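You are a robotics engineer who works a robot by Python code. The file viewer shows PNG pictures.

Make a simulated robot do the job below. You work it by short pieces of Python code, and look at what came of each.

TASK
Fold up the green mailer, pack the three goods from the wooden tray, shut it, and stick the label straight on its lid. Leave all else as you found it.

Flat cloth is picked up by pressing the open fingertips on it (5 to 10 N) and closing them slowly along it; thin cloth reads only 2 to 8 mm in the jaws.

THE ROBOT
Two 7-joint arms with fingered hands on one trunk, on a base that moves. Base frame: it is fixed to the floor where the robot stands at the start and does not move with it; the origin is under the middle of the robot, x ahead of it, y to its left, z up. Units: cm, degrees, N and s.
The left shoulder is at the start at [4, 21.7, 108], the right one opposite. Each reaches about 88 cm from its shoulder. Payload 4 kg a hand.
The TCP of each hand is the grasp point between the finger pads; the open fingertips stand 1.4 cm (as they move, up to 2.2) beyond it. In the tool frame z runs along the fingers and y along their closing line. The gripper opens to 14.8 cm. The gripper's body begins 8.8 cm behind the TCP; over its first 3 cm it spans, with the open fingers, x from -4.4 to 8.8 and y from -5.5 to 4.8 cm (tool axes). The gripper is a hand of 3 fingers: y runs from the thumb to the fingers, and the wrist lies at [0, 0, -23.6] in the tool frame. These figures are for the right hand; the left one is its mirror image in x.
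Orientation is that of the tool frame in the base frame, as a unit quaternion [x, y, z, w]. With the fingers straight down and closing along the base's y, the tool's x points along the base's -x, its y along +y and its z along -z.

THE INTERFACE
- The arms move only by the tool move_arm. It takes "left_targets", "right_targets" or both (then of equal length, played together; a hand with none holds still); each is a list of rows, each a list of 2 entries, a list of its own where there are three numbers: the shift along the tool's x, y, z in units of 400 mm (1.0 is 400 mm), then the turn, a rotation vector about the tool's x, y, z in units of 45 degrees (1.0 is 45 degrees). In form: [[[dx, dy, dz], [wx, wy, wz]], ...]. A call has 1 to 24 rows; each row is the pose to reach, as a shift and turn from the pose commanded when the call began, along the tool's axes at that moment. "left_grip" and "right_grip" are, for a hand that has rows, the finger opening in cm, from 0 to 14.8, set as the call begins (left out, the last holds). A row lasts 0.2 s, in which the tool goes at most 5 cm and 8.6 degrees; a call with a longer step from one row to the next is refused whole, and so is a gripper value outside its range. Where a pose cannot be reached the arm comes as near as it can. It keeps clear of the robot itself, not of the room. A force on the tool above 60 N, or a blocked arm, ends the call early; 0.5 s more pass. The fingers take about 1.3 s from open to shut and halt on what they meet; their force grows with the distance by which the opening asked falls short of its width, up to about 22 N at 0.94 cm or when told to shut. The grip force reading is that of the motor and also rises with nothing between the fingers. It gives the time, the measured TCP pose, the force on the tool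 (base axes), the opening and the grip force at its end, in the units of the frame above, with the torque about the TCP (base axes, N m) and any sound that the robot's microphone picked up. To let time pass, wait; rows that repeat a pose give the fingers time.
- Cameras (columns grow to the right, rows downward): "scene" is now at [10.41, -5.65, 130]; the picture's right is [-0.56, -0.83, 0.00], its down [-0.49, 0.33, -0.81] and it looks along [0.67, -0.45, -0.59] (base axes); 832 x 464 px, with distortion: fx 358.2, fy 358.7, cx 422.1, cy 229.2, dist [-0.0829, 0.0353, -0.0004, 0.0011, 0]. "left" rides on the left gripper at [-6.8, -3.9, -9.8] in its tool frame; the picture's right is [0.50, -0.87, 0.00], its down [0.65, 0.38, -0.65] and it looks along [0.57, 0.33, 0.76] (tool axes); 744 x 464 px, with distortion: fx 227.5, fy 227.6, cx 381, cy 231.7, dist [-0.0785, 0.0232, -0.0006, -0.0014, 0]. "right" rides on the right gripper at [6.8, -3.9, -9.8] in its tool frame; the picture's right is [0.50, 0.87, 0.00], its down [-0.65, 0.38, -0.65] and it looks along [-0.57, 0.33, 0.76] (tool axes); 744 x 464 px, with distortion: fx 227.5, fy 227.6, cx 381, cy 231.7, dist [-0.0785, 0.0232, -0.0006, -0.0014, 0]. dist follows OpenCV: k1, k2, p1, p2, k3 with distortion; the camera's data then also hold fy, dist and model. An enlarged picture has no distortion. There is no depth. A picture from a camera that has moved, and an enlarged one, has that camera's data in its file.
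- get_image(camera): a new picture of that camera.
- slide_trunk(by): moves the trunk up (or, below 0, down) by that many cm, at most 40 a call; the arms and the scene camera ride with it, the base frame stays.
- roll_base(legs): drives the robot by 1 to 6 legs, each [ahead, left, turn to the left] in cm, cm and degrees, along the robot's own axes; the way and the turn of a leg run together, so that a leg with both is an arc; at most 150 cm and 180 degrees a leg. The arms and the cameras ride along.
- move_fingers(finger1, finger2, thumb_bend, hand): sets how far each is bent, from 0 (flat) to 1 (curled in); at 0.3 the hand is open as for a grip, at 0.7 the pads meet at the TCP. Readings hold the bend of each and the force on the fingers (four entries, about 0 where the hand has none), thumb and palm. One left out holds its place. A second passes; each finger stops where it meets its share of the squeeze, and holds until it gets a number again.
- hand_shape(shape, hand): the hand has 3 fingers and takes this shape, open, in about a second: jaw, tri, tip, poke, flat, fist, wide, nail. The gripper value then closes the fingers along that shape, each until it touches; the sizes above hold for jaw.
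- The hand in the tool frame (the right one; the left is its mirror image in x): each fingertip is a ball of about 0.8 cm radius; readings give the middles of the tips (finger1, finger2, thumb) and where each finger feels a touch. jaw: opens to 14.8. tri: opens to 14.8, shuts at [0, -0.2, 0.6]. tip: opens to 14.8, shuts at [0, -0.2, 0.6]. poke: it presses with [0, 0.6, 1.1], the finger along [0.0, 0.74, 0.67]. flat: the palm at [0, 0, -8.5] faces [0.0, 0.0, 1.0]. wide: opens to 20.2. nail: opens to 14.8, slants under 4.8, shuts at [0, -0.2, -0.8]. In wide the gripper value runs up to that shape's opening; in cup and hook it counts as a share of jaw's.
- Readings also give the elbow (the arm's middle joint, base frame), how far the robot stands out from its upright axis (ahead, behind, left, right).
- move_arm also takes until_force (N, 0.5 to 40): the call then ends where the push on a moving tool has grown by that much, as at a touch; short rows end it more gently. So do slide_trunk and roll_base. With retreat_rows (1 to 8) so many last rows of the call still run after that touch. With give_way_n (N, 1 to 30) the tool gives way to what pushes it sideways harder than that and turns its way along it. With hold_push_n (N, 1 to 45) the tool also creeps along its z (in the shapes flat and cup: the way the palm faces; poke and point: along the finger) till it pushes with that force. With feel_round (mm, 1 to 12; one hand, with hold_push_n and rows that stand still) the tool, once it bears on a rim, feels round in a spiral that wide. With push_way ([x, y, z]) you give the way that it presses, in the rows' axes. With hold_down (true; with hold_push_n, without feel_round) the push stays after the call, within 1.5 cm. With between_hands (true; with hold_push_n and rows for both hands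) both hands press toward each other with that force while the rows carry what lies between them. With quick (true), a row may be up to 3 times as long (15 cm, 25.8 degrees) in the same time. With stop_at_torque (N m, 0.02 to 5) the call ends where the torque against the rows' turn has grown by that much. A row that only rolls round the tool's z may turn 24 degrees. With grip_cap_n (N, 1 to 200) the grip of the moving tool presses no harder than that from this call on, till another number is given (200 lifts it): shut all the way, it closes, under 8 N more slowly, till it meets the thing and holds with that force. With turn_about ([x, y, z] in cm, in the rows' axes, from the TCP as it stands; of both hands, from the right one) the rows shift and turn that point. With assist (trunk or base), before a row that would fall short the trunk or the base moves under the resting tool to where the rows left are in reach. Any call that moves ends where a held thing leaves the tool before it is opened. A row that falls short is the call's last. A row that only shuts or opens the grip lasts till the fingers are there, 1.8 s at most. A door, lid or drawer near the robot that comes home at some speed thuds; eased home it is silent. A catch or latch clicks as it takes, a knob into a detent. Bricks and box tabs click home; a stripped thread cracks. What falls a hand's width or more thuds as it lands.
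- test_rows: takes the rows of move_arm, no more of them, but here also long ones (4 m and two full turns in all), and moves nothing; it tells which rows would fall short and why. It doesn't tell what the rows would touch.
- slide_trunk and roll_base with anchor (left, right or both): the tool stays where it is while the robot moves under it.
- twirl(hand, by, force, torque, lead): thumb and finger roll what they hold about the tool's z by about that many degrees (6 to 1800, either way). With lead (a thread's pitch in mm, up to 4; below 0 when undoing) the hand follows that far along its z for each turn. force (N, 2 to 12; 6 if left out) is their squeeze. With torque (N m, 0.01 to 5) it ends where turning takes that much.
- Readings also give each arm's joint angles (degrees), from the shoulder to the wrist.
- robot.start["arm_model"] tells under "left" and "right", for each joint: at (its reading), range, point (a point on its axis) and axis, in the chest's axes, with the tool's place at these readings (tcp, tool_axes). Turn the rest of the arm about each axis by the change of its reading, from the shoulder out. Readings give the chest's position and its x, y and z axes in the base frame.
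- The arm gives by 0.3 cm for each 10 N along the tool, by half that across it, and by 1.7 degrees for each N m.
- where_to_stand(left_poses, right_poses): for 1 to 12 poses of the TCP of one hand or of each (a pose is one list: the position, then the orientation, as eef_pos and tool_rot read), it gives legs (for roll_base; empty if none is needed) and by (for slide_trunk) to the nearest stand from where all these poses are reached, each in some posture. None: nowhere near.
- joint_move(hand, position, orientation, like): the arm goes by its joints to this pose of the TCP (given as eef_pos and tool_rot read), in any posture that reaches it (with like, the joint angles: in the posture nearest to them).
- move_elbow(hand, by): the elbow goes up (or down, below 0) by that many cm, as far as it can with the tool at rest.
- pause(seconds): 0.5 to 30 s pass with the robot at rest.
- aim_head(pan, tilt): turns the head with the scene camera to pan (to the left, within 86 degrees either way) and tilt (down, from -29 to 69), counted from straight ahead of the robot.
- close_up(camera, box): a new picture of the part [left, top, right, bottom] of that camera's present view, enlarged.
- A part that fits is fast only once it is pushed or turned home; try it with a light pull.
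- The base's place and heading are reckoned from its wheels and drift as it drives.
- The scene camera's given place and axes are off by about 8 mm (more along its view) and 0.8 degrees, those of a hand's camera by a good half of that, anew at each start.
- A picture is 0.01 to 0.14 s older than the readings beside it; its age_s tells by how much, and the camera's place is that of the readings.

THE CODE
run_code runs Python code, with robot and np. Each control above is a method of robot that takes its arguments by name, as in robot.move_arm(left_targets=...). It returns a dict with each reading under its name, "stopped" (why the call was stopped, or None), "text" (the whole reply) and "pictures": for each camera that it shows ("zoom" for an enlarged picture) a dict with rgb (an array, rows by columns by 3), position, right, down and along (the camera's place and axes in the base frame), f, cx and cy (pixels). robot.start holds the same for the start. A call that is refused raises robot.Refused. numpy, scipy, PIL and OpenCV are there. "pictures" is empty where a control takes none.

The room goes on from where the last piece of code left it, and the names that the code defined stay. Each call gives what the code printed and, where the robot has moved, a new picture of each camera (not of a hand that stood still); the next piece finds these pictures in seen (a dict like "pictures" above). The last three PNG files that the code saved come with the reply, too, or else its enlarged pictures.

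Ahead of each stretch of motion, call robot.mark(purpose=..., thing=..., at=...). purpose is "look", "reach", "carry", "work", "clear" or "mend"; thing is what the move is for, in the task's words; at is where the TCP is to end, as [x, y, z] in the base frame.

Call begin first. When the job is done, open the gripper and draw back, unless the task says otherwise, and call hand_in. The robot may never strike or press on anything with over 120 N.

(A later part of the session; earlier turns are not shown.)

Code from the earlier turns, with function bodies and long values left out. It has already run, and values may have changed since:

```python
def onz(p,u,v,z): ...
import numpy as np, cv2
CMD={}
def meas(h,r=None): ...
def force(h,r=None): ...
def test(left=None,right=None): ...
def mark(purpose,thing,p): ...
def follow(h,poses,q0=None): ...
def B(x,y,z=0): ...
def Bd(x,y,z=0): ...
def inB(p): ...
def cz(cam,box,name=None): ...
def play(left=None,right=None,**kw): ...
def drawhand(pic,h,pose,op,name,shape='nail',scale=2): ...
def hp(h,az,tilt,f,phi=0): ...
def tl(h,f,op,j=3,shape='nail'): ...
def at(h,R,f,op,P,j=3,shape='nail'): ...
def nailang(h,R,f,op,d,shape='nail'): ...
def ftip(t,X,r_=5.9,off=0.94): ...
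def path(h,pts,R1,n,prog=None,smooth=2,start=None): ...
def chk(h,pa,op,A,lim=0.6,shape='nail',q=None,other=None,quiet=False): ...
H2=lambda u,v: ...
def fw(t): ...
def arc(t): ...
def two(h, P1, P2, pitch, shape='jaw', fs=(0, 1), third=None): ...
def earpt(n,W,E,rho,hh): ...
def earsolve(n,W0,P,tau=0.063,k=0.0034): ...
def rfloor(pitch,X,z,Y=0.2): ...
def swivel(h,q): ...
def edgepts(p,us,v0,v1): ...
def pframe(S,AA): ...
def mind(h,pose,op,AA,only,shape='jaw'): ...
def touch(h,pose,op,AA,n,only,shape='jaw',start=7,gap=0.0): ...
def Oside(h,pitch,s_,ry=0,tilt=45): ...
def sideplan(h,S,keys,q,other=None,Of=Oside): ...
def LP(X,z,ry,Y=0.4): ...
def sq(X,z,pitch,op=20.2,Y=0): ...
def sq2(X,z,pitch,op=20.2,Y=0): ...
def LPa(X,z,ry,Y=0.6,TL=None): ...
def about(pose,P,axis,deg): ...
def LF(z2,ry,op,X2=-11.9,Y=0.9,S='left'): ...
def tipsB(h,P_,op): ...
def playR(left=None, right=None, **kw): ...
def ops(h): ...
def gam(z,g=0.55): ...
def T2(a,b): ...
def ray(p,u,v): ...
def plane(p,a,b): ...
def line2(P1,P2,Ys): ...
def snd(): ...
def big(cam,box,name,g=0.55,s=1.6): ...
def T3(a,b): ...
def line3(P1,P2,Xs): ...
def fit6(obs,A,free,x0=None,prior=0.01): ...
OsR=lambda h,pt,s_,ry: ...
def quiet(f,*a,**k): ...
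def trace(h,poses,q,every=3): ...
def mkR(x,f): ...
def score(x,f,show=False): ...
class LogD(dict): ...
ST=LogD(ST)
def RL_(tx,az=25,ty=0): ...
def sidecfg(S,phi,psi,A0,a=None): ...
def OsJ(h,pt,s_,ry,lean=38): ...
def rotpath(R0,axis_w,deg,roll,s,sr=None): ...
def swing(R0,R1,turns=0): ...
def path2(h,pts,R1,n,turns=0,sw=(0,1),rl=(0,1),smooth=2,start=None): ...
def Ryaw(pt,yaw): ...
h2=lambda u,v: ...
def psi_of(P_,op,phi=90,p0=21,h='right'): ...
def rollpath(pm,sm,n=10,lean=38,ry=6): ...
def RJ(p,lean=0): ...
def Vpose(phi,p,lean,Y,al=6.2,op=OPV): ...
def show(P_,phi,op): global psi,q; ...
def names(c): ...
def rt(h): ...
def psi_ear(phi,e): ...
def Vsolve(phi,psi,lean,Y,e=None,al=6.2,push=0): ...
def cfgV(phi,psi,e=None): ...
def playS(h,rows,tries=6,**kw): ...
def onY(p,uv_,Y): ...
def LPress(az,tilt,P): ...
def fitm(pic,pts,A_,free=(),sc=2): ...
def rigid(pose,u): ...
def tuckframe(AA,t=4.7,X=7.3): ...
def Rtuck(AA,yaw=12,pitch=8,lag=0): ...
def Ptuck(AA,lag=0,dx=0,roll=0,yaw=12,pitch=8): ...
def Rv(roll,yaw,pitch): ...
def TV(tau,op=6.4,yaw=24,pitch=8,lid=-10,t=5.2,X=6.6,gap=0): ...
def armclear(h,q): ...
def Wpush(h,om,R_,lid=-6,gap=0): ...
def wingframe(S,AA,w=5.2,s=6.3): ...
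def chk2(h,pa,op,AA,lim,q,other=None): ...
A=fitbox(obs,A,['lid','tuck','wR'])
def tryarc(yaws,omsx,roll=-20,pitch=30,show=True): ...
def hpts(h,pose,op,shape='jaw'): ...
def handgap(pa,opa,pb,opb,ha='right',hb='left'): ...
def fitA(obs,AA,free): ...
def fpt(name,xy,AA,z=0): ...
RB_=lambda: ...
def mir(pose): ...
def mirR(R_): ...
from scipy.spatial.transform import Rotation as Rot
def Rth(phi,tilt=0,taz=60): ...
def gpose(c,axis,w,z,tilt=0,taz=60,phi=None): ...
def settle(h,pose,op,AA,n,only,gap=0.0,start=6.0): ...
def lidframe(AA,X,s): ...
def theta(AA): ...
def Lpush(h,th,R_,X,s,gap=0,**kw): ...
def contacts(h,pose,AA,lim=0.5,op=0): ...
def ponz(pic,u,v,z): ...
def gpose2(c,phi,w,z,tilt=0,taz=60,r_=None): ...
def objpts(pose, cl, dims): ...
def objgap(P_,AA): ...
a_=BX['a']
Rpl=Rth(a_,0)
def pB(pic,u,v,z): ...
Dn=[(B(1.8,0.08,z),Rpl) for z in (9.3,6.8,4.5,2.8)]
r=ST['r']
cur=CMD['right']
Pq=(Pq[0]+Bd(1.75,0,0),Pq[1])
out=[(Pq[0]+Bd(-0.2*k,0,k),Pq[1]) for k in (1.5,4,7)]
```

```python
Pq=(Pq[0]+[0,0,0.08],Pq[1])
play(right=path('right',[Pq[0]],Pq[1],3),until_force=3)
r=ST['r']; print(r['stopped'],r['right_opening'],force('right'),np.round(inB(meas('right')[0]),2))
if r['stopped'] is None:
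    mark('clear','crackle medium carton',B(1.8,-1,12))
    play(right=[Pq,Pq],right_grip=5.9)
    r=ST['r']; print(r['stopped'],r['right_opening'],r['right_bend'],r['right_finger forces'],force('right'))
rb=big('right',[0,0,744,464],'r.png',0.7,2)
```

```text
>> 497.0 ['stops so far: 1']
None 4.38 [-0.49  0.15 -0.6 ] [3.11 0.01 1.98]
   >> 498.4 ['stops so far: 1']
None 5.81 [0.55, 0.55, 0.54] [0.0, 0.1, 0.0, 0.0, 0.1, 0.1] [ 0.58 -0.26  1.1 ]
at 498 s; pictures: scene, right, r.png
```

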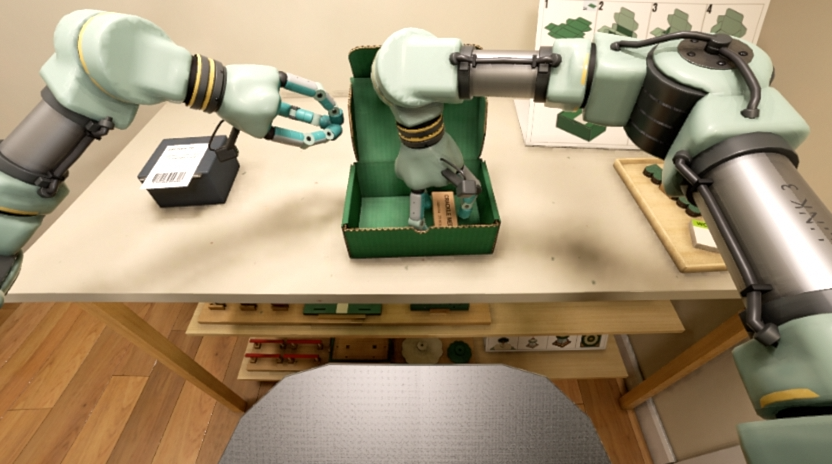

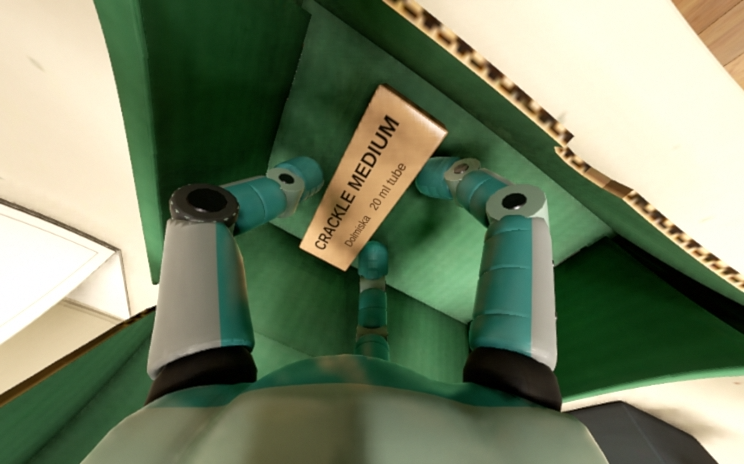

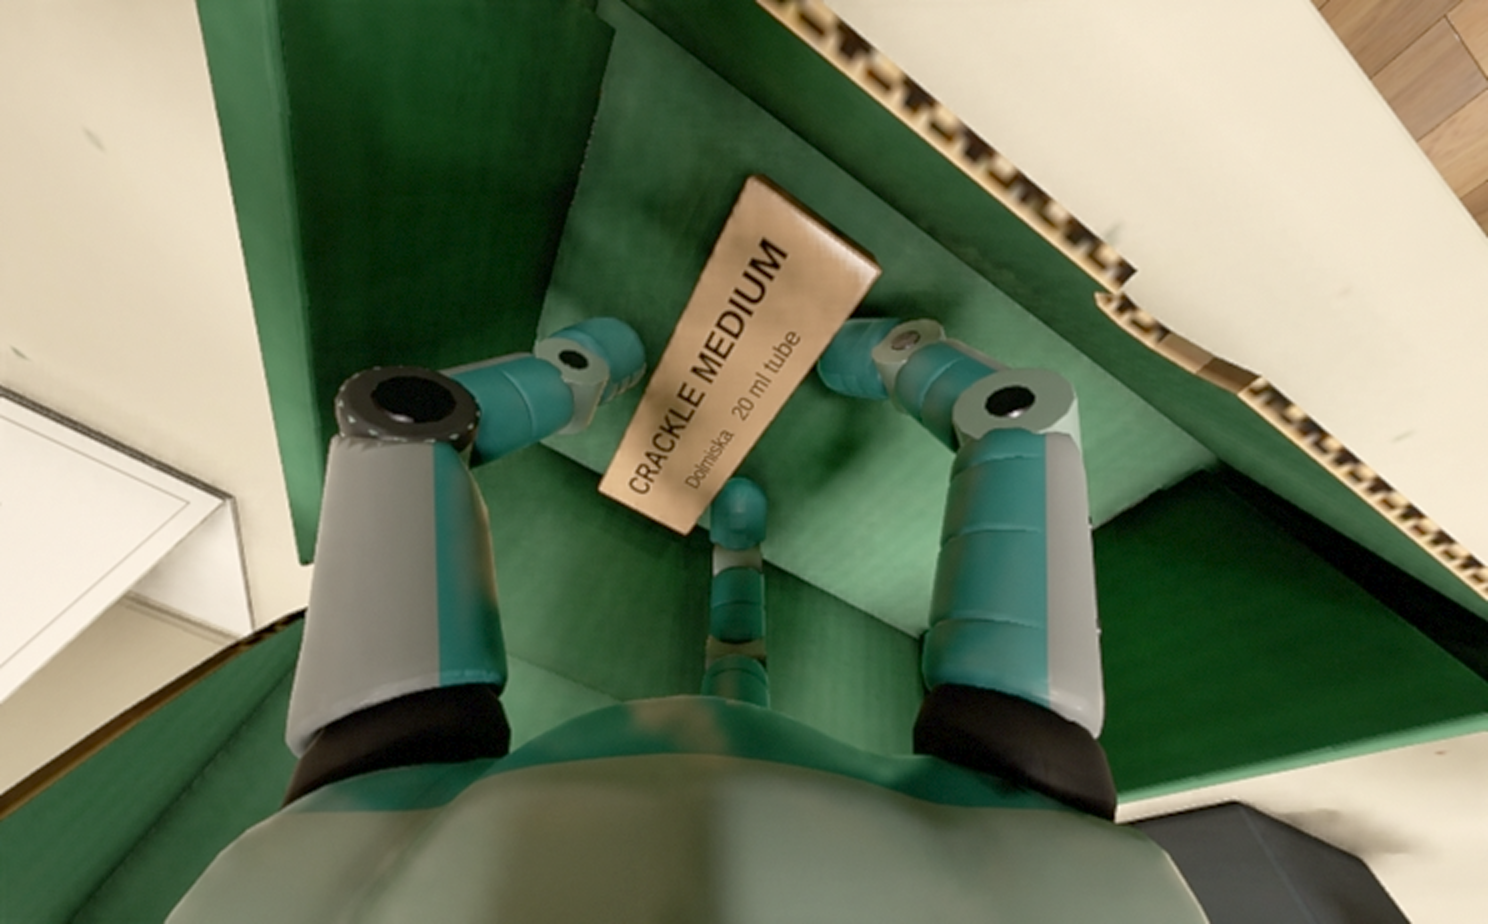

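```python
nb=np.array([0.322,0.947,0]); eb=np.array([0.947,-0.322,0]); Mb=np.array([48.41,34.34,0])
Rb=Rth(-108.8)
T0=Mb-0.4*eb-0.72*nb
Hb=(T0+5.5*nb+[0,0,91.3],Rb)
out=[(Pq[0]+Bd(-0.2*k,-0.0,k),Pq[1]) for k in (1.5,4.5,8)]
Rr=path('right',[B(2.0,-2.5,12.8),B(9,-4.8,13.5),B(25,-4.5,13),np.array([44,38.8,96]),Hb[0]],Rb,20,start=out[-1])
qr=ST['r']['right_joint angles']
for b in out+Rr:
    qr,e2=follow('right',[b],qr)
    c=contacts('right',b,A,1.6,9.4 if b[0][2]>96 else 5.9)
    if c or e2>0.1: print(np.round(inB(b[0]),1),round(float(e2),1),round(float(armclear('right',qr))),c)
print(np.round(qr),armclear('right',qr),test(right=out+Rr).split('\n')[0])
```

```text
[2.9 0.1 3.4] 0.0 27 {'f1>F': (0.63, 'mid'), 'f2>B': (0.65, 'mid'), 'f2>lid': (0.66, 'mid'), 'f3>aR': (1.07, 'mid'), 'f3>bR': (1.07, 'mid')}
[10.4 -4.6 13.4] 0.0 36 {'f2>wR': (0.4, 'mid')}
[ 118.   65. -120.   82.  136. -106.   66.] 29.9 every row is in reach
at 498 s; pictures: scene
```

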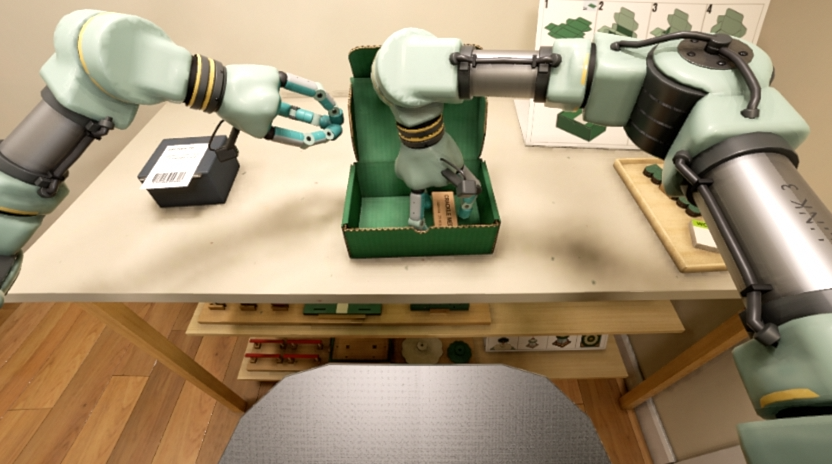

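```python
Rr=path('right',[B(2.0,-3,12.8),B(8,-7,13.5),B(25,-6,13),np.array([44,38.5,96]),Hb[0]],Rb,20,start=out[-1])
for b in Rr[:9]:
    c=contacts('right',b,A,2.0,9.4)
    if c: print(np.round(inB(b[0]),1),c)
play(right=out)
mark('reach','wooden birds box in the wooden tray',Hb[0]-[0,0,4.4])
playR(right=Rr,rg=9.4)
r=ST['r']; print(r['stopped'],r['right_opening'],r['right_bend'],np.round(meas('right')[0],2),np.round(Hb[0],2))
rb=big('right',[0,0,744,464],'r.png',0.9,2)
m1=cz('scene',[330,30,510,270],'m1.png')
```

```text
>> 499.5 ['stops so far: 1']
   >> 504.7 ['stops so far: 1']
None 9.3 [0.45, 0.45, 0.45] [49.52 38.89 91.44] [49.57 39.   91.3 ]
at 505 s; pictures: scene, right, r.png, m1.png
```

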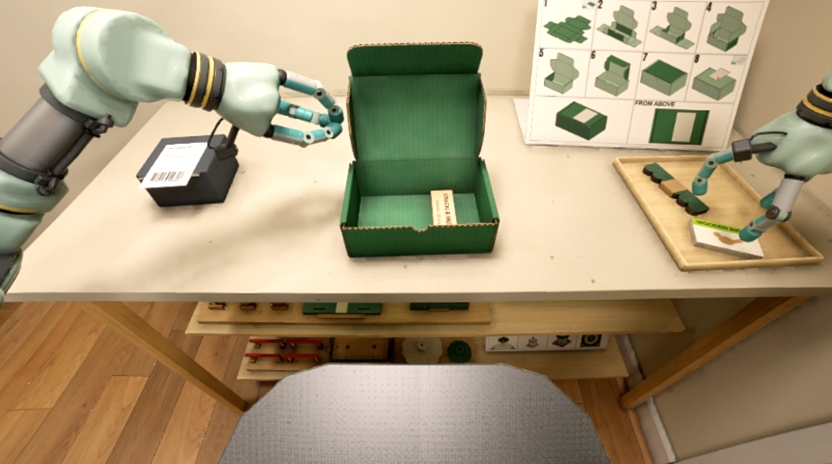

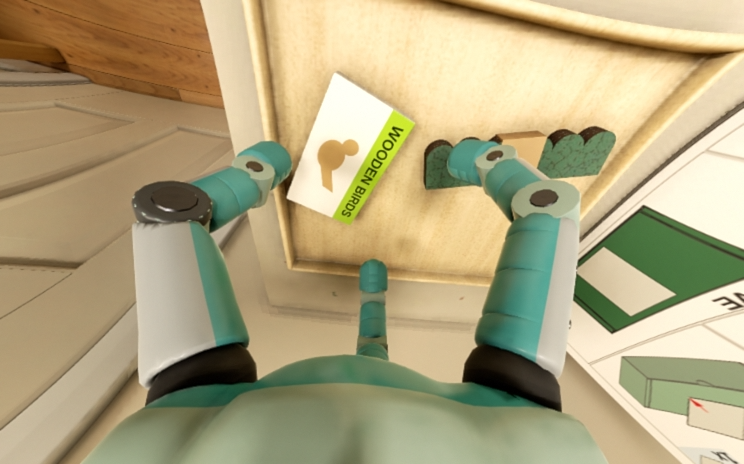

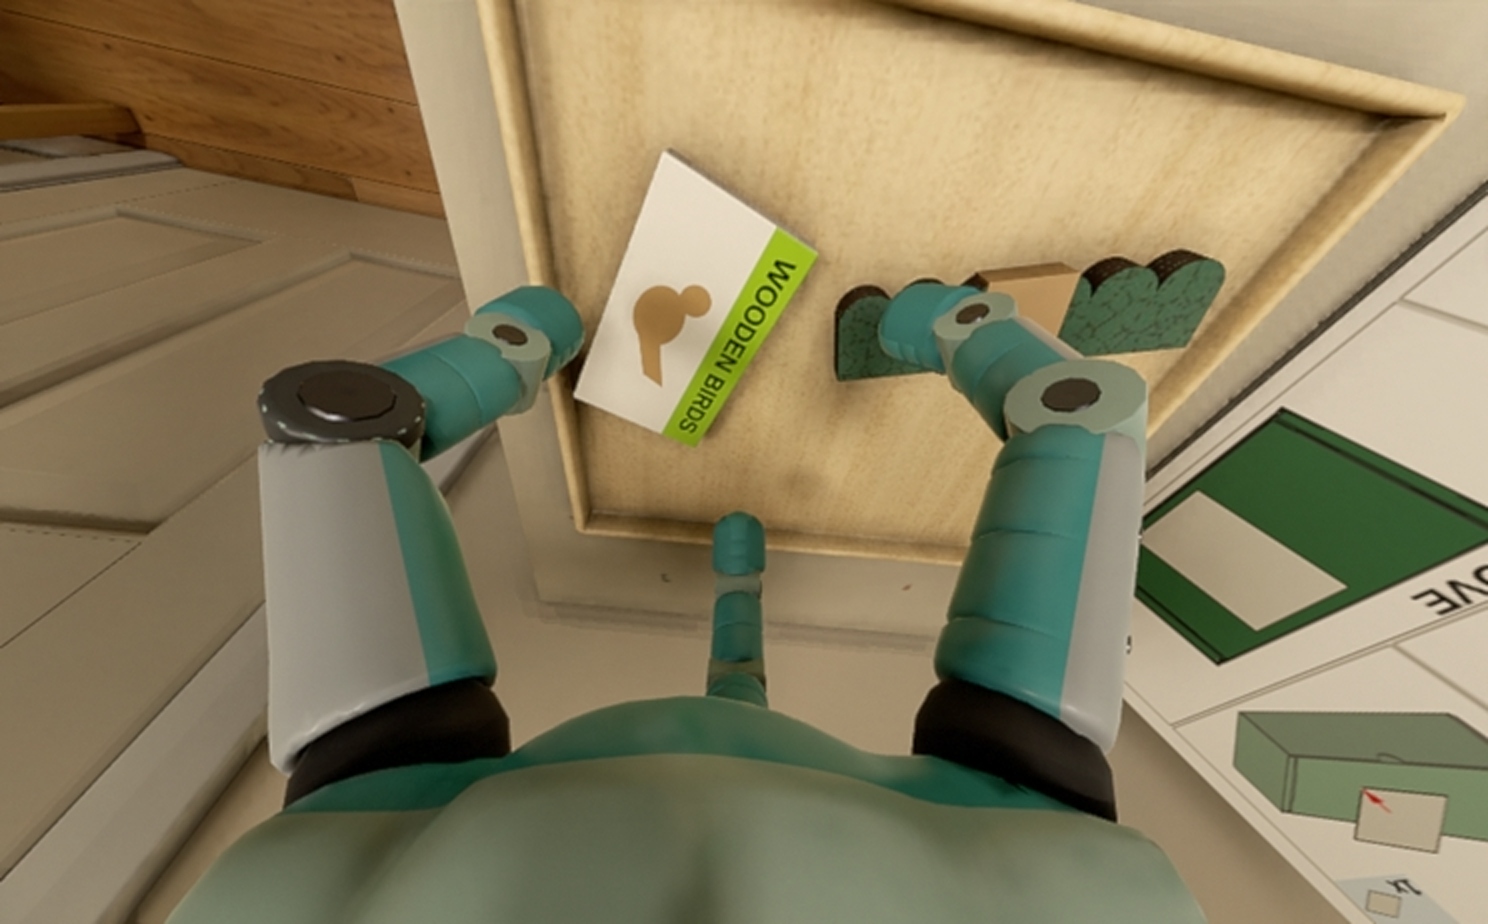

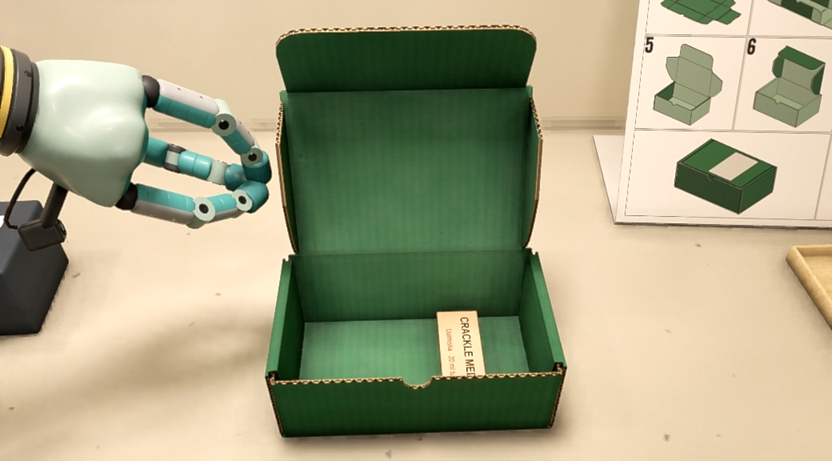

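```python
bc=np.array([ponz(rb,u,v,86.52) for u,v in [(667,153),(817,254),(695,446),(576,397)]]); print('FL BL BR FR',bc)
print('len',np.linalg.norm(bc[0]-bc[3]),np.linalg.norm(bc[1]-bc[2]),'wid',np.linalg.norm(bc[0]-bc[1]),np.linalg.norm(bc[2]-bc[3]))
print('rim inner top',[ponz(rb,u,v,86.6).tolist() for u,v in [(503,20),(522,150),(541,250),(566,410),(581,515)]])
print('rim outer top',[ponz(rb,u,v,86.6).tolist() for u,v in [(480,20),(503,150),(524,260)]])
print('rim inner foot',[ponz(rb,u,v,85.35).tolist() for u,v in [(516,20),(537,150),(553,250),(589,510)]])
print('strips',[ponz(rb,u,v,86.52).tolist() for u,v in [(838,380),(837,320),(850,300),(868,294),(1187,346),(1224,275),(1205,260),(982,281),(1077,272)]])
print('tips',[np.round(B(*t),2).tolist() for t in rt('right')])
zb=cz('right',[235,50,420,235],'zb.png')
print('crackle in box',[np.round(inB(onz(m1,u,v,85.3+1.65)),2).tolist() for u,v in [(437,312),(477,311),(442,376),(484,375)]])
```

```text
FL BL BR FR [[43.68 35.73 86.52]
 [45.43 40.76 86.52]
 [54.34 37.71 86.52]
 [52.69 32.6  86.52]]
len 9.53818641042415 9.417568688361134 wid 5.325729996911223 5.369785843029498
rim inner top [[41.79, 31.63, 86.6], [44.41, 31.69, 86.6], [47.06, 31.9, 86.6], [53.38, 32.17, 86.6], [60.05, 32.38, 86.6]]
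rim outer top [[41.9, 31.08, 86.6], [44.52, 31.16, 86.6], [47.49, 31.31, 86.6]]
rim inner foot [[41.72, 31.45, 85.35], [44.53, 31.64, 85.35], [47.41, 31.82, 85.35], [61.05, 32.39, 85.35]]
strips [[49.81, 42.98, 86.52], [47.45, 42.14, 86.52], [46.66, 42.35, 86.52], [46.34, 42.9, 86.52], [45.81, 55.59, 86.52], [43.34, 54.61, 86.52], [43.07, 53.55, 86.52], [45.15, 46.58, 86.52], [44.25, 49.6, 86.52]]
tips [[45.95, 42.98, 90.81], [54.89, 40.04, 90.87], [47.74, 33.65, 90.87]]
crackle in box [[2.39, 5.74, 1.65], [6.07, 5.71, 1.65], [2.35, -2.19, 1.65], [5.87, -2.24, 1.65]]
at 505 s; pictures: zb.png
```

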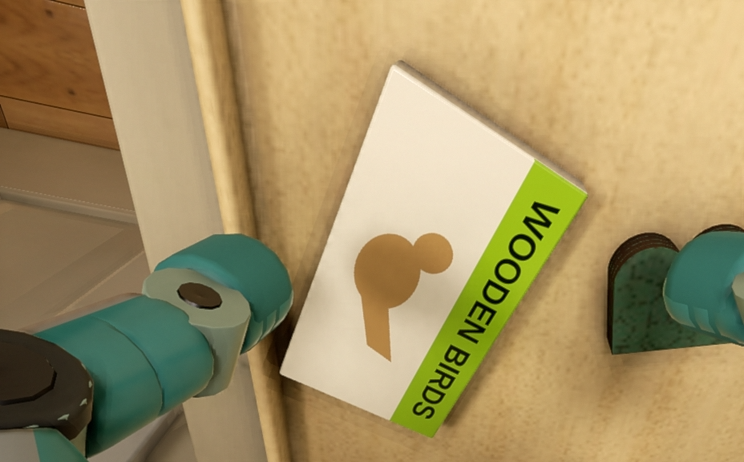

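```python
Mb=np.array([48.19,34.17,0]); Rb=Rth(-109)
T0=Mb-0.35*eb-1.15*nb
Gb=(T0+5.1*nb+[0,0,86.9],Rb)
play(right=path('right',[Gb[0]+[0,0,1.2]],Rb,3),right_grip=8.65)
tp=np.array([B(*t) for t in rt('right')]); print(np.round(tp,2),ST['r']['right_opening'])
print('n,e of tips',np.round([( (t-Mb)@nb,(t-Mb)@eb) for t in tp],2).tolist())
rb=big('right',[0,0,744,464],'r.png',0.9,2)
```

```text
>> 505.8 ['stops so far: 1']
[[45.8  41.99 87.52]
 [54.06 39.12 87.47]
 [47.5  33.19 87.46]] 8.65
n,e of tips [[6.63, -4.78], [6.58, 3.96], [-1.15, -0.34]]
at 506 s; pictures: scene, right, r.png
```

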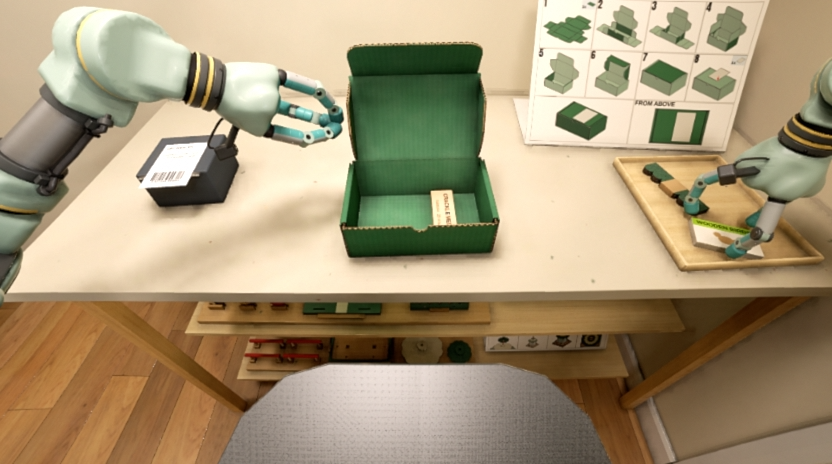

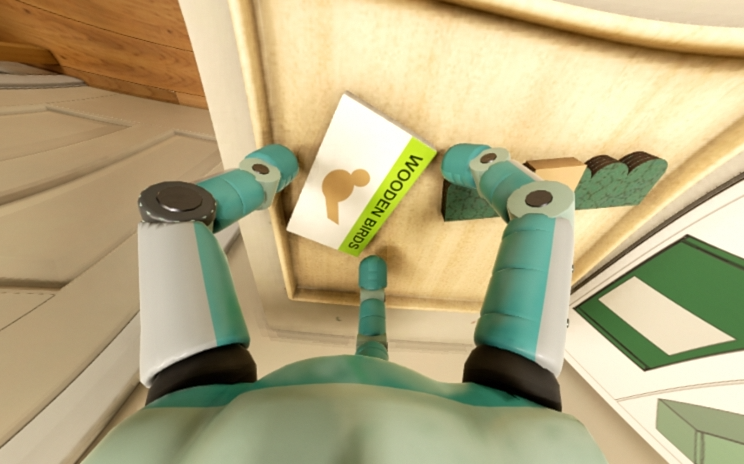

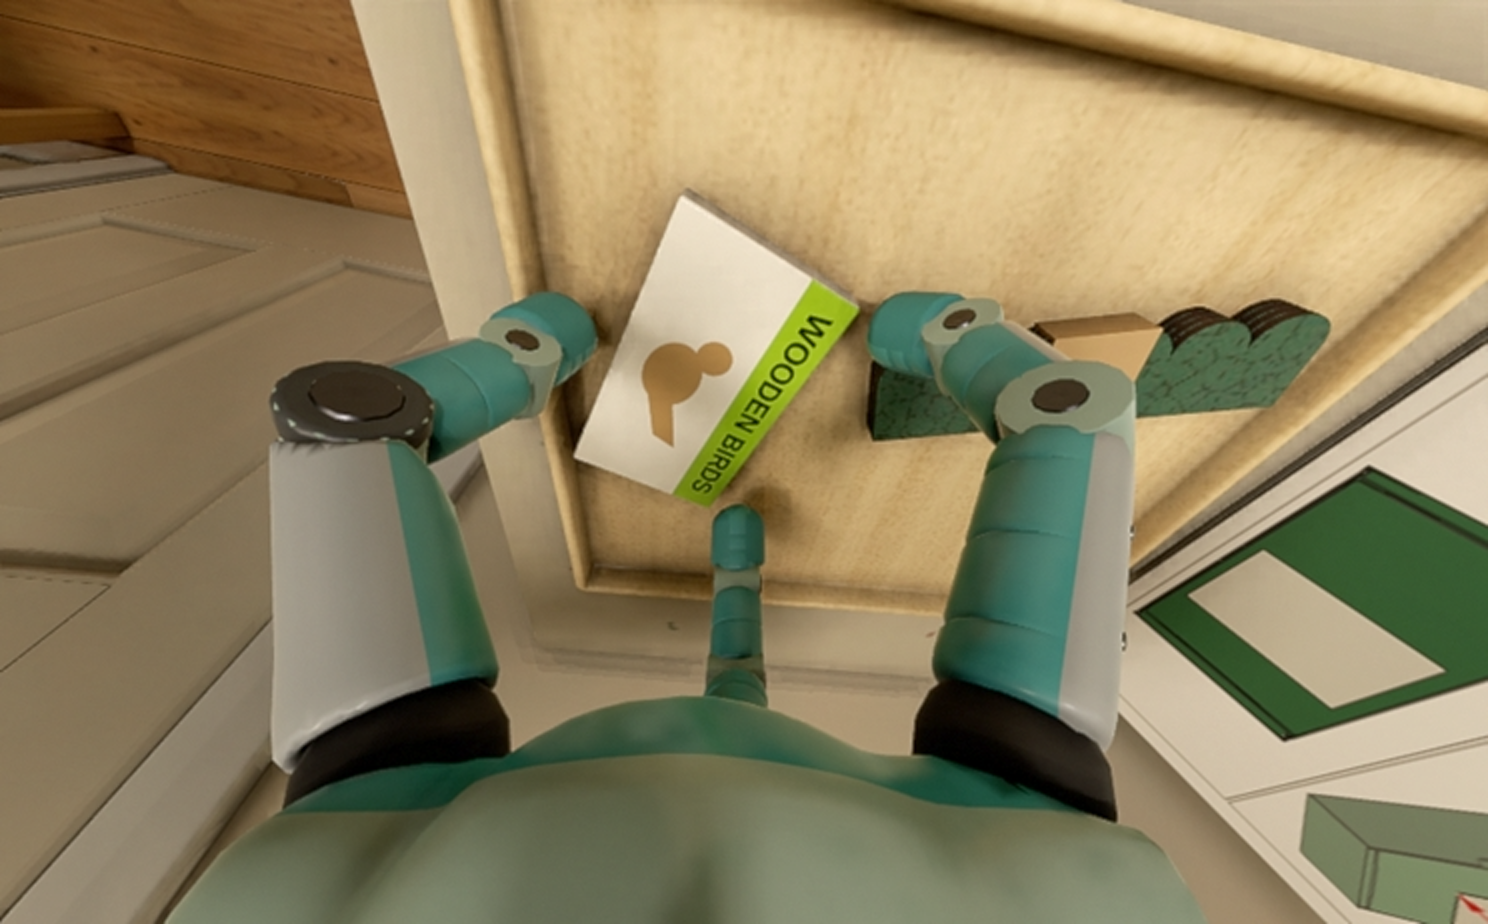

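```python
bc2=np.array([ponz(rb,u,v,86.52) for u,v in [(683,196),(859,309),(708,506),(575,456)]]); print('n,e corners',np.round([((t-Mb)@nb,(t-Mb)@eb) for t in bc2],2).tolist())
play(right=[(Gb[0]+[0,0,0.5]-0.05*nb,Rb),(Gb[0]+[0,0,-0.05]-0.05*nb,Rb)],until_force=2)
tp=np.array([B(*t) for t in rt('right')]); print(ST['r']['stopped'],np.round(tp,2),force('right'),ST['r']['right_finger forces'])
```

```text
n,e corners [[-0.09, -4.7], [5.37, -4.67], [5.26, 4.82], [-0.16, 4.84]]
   >> 506.9 ['stops so far: 1']
None [[45.82 41.94 86.35]
 [54.07 39.07 86.3 ]
 [47.52 33.14 86.29]] [-0.93 -0.2  -1.2 ] [0.7, 0.0, 0.0, 0.0, 0.1, 0.0]
at 507 s; pictures: scene, right
```

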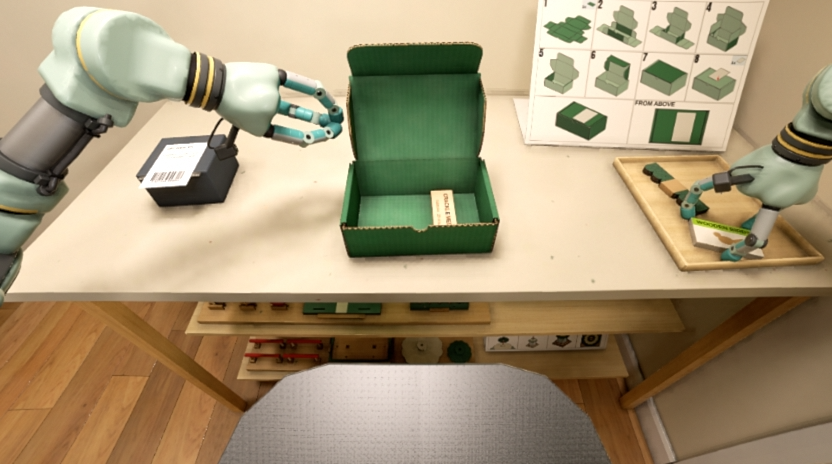

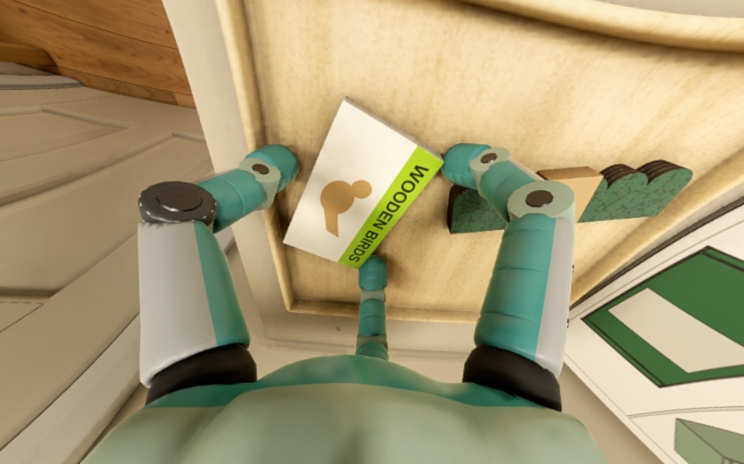

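```python
c_=CMD['right']; c_=(c_[0]+0.12*eb-0.1*nb,c_[1])
play(right=[c_,c_,c_,c_],right_grip=0,grip_cap_n=8)
r=ST['r']; print(r['stopped'],r['right_opening'],r['right_gripper_force'],r['right_finger forces'],r['right_bend'],force('right'),r['right_fingertips'],r.get('right_touch'),[round(t[2]+85.3,2) for t in rt('right')])
rb=big('right',[0,0,744,464],'r.png',0.9,2)
```

```text
>> 508.2 ['stops so far: 1']
None 6.82 7.6 [3.6, 3.7, 0.0, 0.0, 7.3, 0.0] [0.54, 0.54, 0.5] [ 0.39 -0.14  0.6 ] [[3.12, 2.07, 0.46], [-3.17, 2.09, 0.5], [0.06, -4.54, 0.57]] [[3.13, 1.62, 0.44], [-3.2, 1.48, 0.54], [0.04, -3.95, 0.59]] [86.58, 86.55, 86.46]
at 508 s; pictures: scene, right, r.png
```

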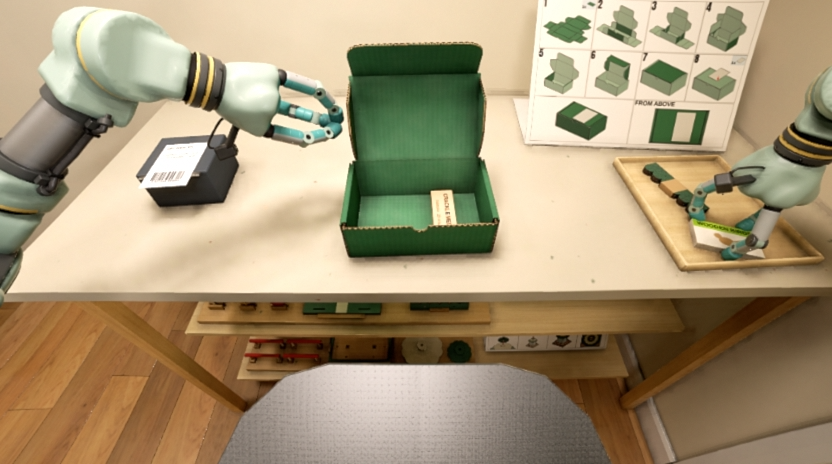

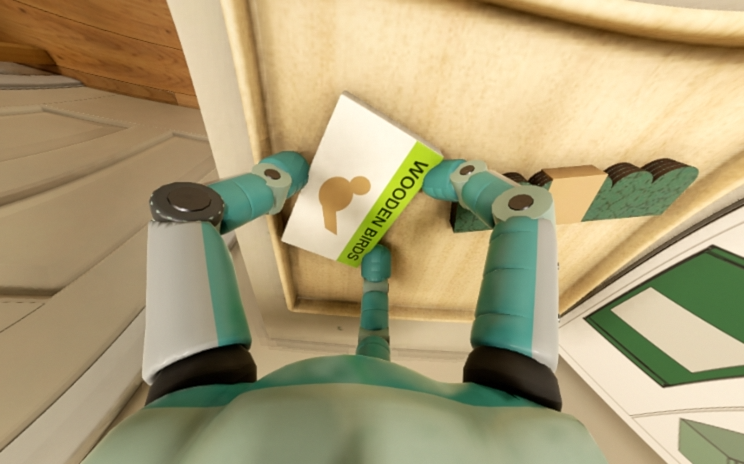

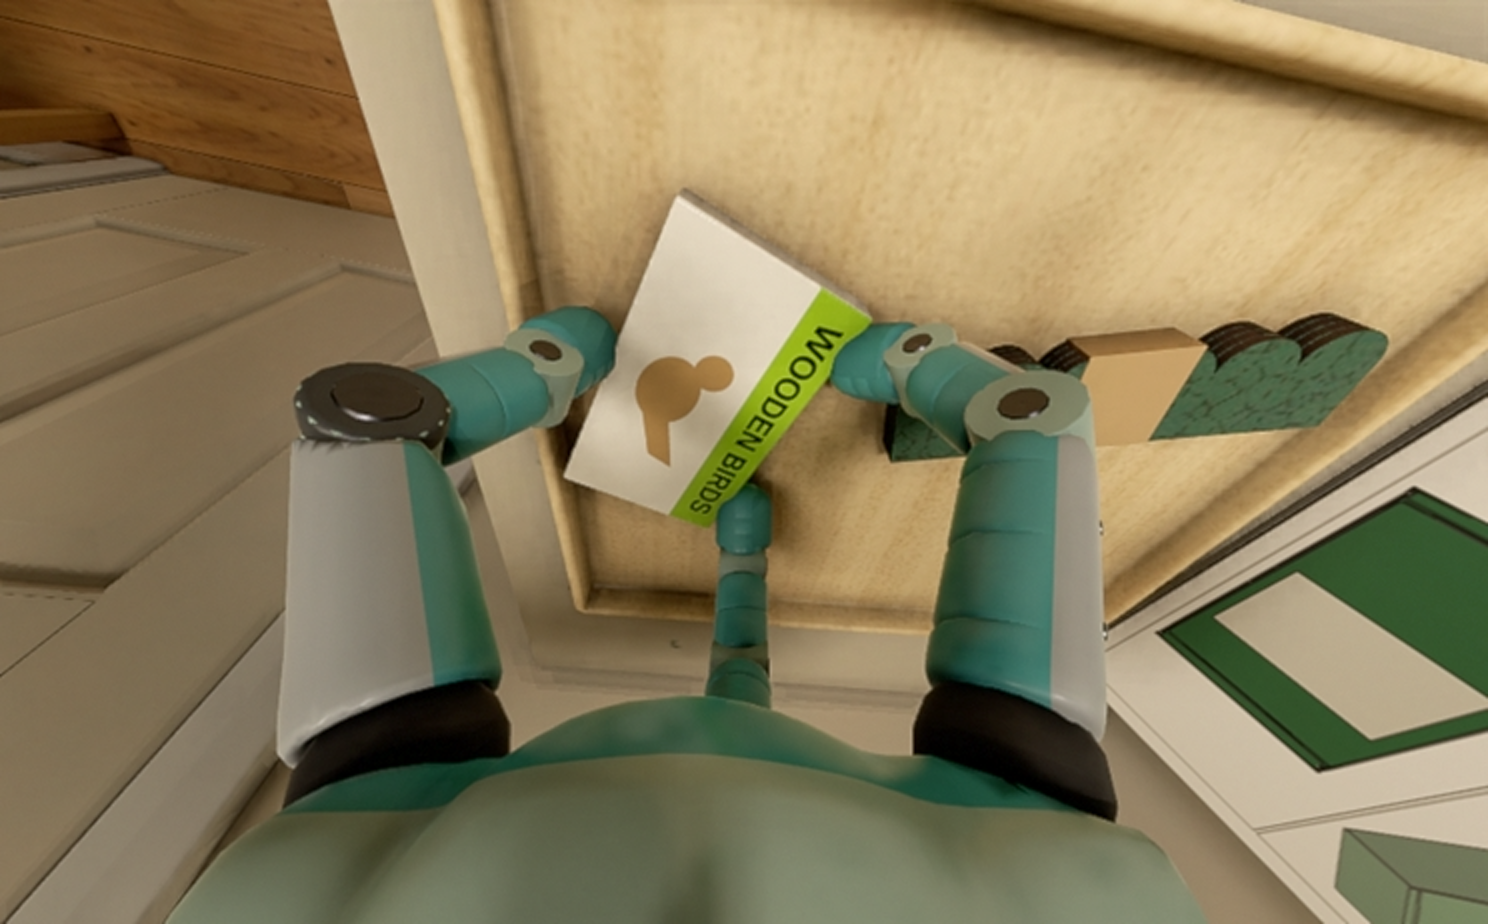

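```python
clb=np.array([-0.29,-1.2,1.1]); dimb=np.array([9.5,5.4,1.2])
Rp2=Rot.from_rotvec(Bd(0,1,0)*np.radians(4)).as_matrix()@Rth(a_-90)
Pb=(B(-3.1,1.1,1.95),Rp2)
print(np.round(RB_().T@Rp2[:,2],2),{k:v for k,v in contacts('right',Pb,A,0.9,8.0).items() if 'table' not in k}, np.round(objpts(Pb,clb,dimb).min(0),2),np.round(objpts(Pb,clb,dimb).max(0),2))
cur=CMD['right']
up=[(cur[0]+[0,0.1*k,z],cur[1]) for k,z in ((1,0.6),(2,1.6),(3,3.5))]
Cr=path('right',[np.array([46,38.5,95.]),B(25,-4.5,13),B(8,-5.5,13.3),B(-0.5,-2.6,13),B(-2.6,1.0,11.2)],Rp2,19,start=up[-1])
qr=ST['r']['right_joint angles']
for b in Cr+[(B(-2.7,1.1,8),Rp2),(B(-2.9,1.1,5),Rp2)]:
    qr,e2=follow('right',[b],qr)
    c=contacts('right',b,A,1.6,7.5); o=objgap(objpts(b,clb,dimb),A); hg=handgap(b,7.5,meas('left'),0)
    if c or o or e2>0.1 or hg[0]<4: print(np.round(inB(b[0]),1),round(float(e2),1),c,o,hg)
print(np.round(qr))
mark('carry','wooden birds box into the green mailer',Pb[0])
play(right=up)
r=ST['r']; print(r['stopped'],r['right_opening'],r['right_gripper_force'],r['right_finger forces'],r.get('right_touch'))
```

```text
[-0.07 -0.   -1.  ] {'f1>base': (0.84, 'tip'), 'f2>base': (0.26, 'tip'), 'f3>base': (0.55, 'tip'), 'f3>F': (0.28, 'mid'), 'f1>eBL': (0.7, 'mid'), 'f1>aL': (0.36, 'mid'), 'f1>bL': (0.35, 'mid')} [-7.67 -2.8  -0.1 ] [1.89 2.6  1.76]
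[-1.6 -0.4 11.9] 0.0 {'f1>wL': (1.53, 'mid')} {} (3.3, 'f1mid', 'f2dist')
[-2.6  1.  11.2] 0.0 {'f1>wL': (0.24, 'mid')} {} (1.8, 'f1mid', 'f2dist')
[-2.7  1.1  8. ] 0.0 {'f1>wL': (0.19, 'mid')} {} (2.2, 'f1mid', 'f1tip')
[-2.9  1.1  5. ] 0.0 {'f3>F': (1.16, 'mid'), 'f1>eBL': (1.56, 'mid'), 'f1>wL': (0.07, 'mid'), 'f1>aL': (1.19, 'mid'), 'f1>bL': (1.19, 'mid')} {} (3.5, 'cam', 'f1mid')
[ 110.    7. -111.   82.  139.  -86.   90.]
   >> 509.3 ['stops so far: 1']
None 6.69 8.4 [5.0, 5.1, 0.1, 0.1, 10.2, 0.0] [[3.1, 1.54, 0.74], [-3.12, 1.53, 0.59], [0.04, -3.89, 0.54]]
at 509 s; pictures: scene, right
```

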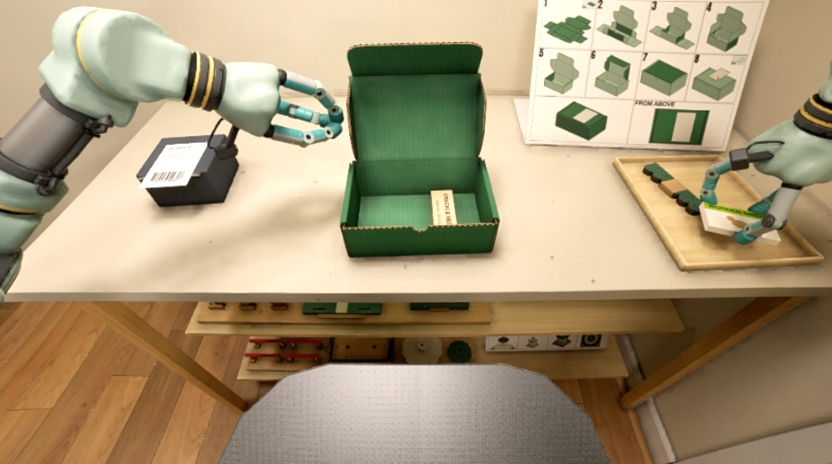

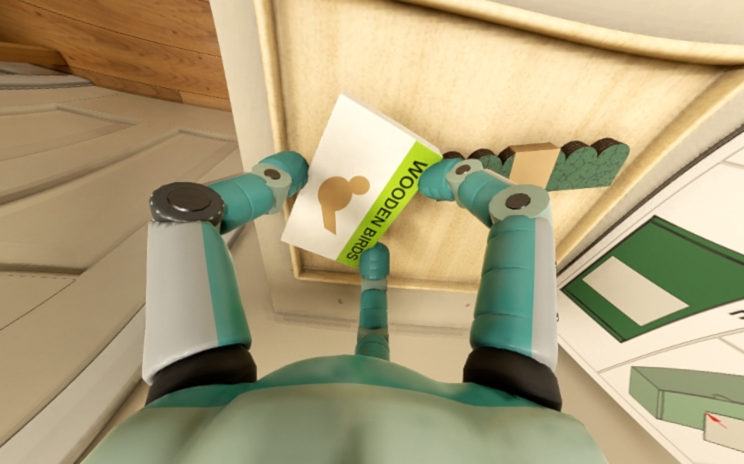

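```python
Cr=path('right',[np.array([46,38.5,95.]),B(25,-4.5,13),B(8,-5.5,13.3),B(0.3,-2.6,13),B(-1.3,0.9,11.0)],Rp2,19,start=up[-1])
Dn=[(B(*p),Rp2) for p in ((-1.4,1.1,8.6),(-1.6,1.1,6.2),(-2.1,1.1,4.6),(-2.85,1.1,3.85),(-3.0,1.1,2.9))]
for b in Cr[-5:]+Dn:
    print(np.round(inB(b[0]),1),contacts('right',b,A,1.3,7.4),objgap(objpts(b,clb,dimb),A))
playR(right=Cr)
r=ST['r']; print(r['stopped'],r['right_opening'],r['right_gripper_force'],np.round(inB(meas('right')[0]),2))
rb=big('right',[0,0,744,464],'r.png',0.7,2)
```

```text
[ 5.9 -4.5 13.2] {} {}
[ 3.1 -3.5 13. ] {} {}
[ 0.9 -2.1 12.5] {} {}
[-0.5 -0.5 11.8] {} {}
[-1.3  0.9 11. ] {} {}
[-1.4  1.1  8.6] {} {}
[-1.6  1.1  6.2] {} {}
[-2.1  1.1  4.6] {'f3>F': (1.09, 'mid'), 'f1>wL': (0.93, 'mid')} {}
[-2.8  1.1  3.8] {'f3>F': (0.86, 'mid'), 'f1>wL': (0.44, 'mid'), 'f1>aL': (1.15, 'mid'), 'f1>bL': (1.15, 'mid')} {}
[-3.   1.1  2.9] {'f2>base': (1.23, 'tip'), 'f3>F': (0.48, 'mid'), 'f1>eBL': (1.06, 'mid'), 'f1>wL': (0.72, 'mid'), 'f1>sL': (1.28, 'mid'), 'f1>aL': (0.66, 'mid'), 'f1>bL': (0.66, 'mid')} {}
   >> 514.3 ['stops so far: 1']
None 6.72 8.0 [-1.54  0.94 10.88]
at 514 s; pictures: scene, right, r.png
```

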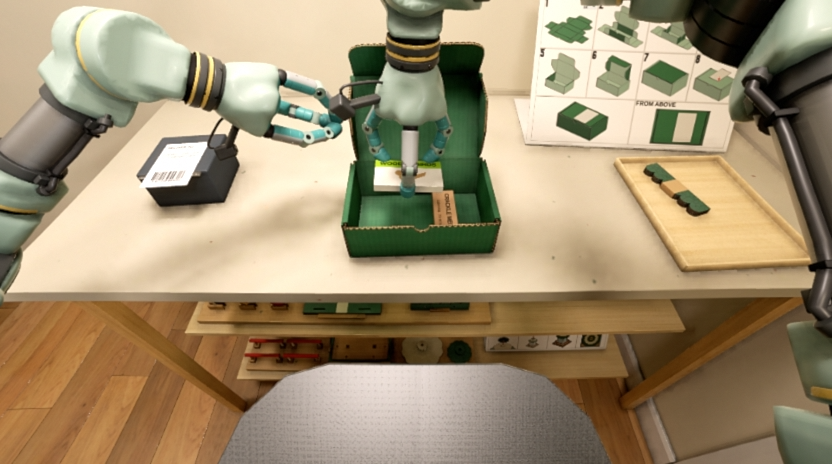

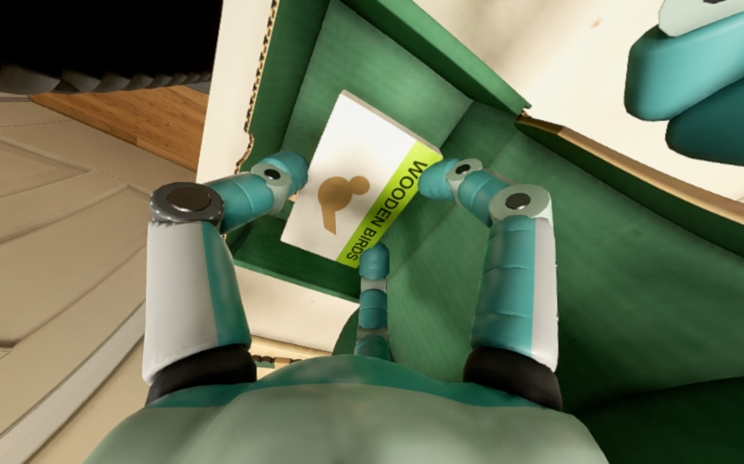

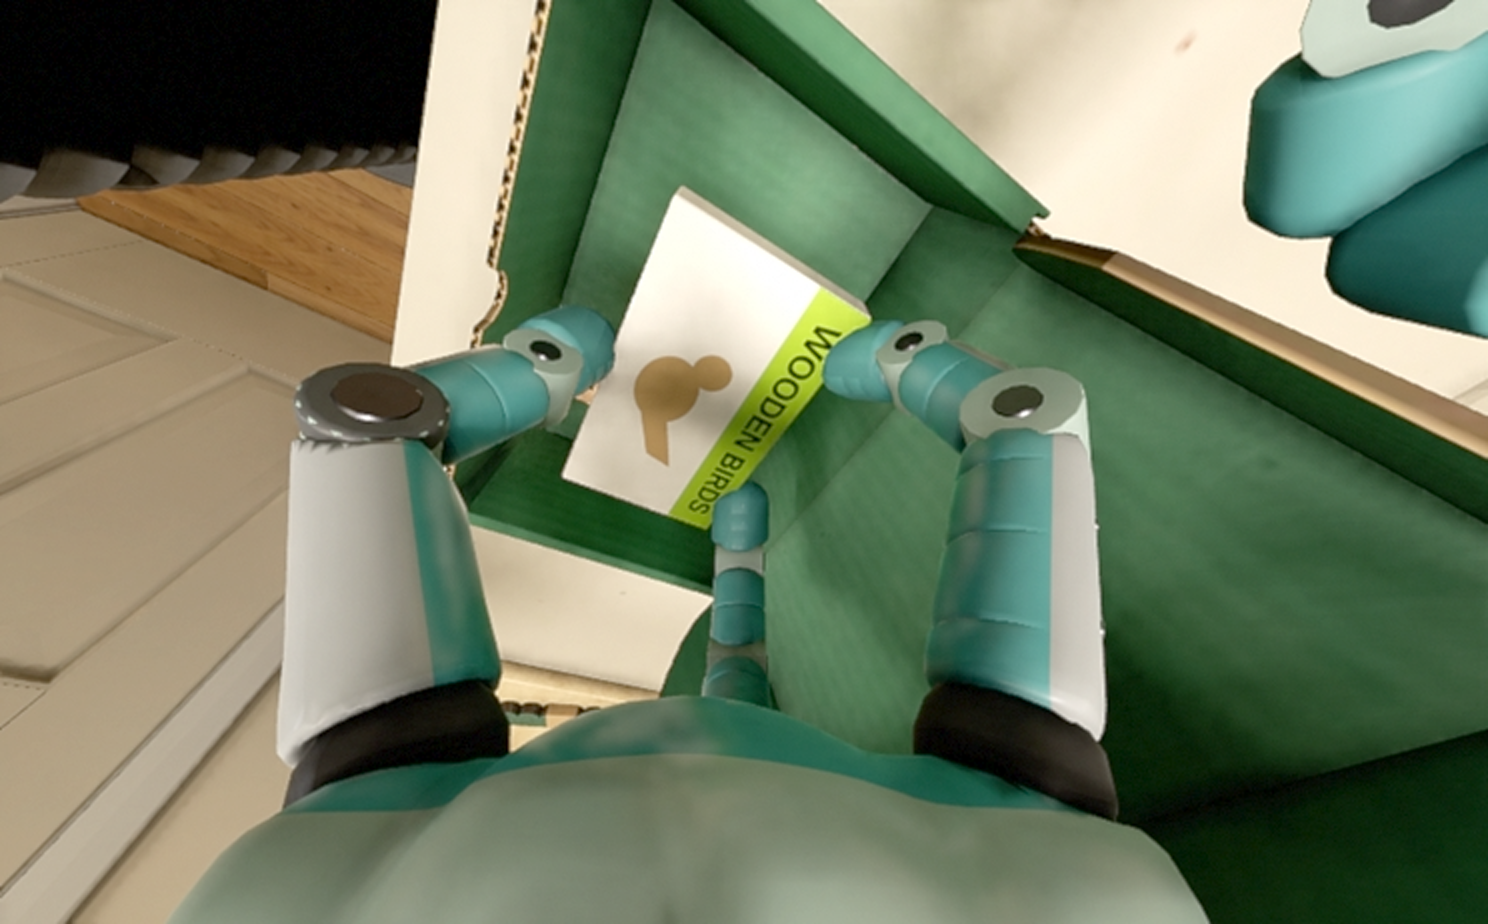

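```python
Dn=[(B(*p),Rp2) for p in ((-1.3,1.3,8.6),(-1.5,1.35,6.2),(-2.0,1.35,4.7),(-2.75,1.35,3.95),(-2.9,1.35,3.2))]
play(right=Dn)
print(np.round(inB(meas('right')[0]),2),force('right'))
play(right=[(B(-2.9,1.35,z),Rp2) for z in (2.5,1.9)],until_force=2)
r=ST['r']; print(r['stopped'],r['right_opening'],force('right'),np.round(inB(meas('right')[0]),2))
rb=big('right',[0,0,744,464],'r.png',0.7,2)
m1=cz('scene',[330,130,510,270],'m1.png')
```

```text
>> 516.3 ['stops so far: 1']
[-3.05  1.28  3.17] [-0.67 -0.63 -0.6 ]
   >> 517.3 ['stops so far: 1']
None 6.72 [-0.29  0.13  0.1 ] [-2.93  1.4   2.15]
at 517 s; pictures: scene, right, r.png, m1.png
```

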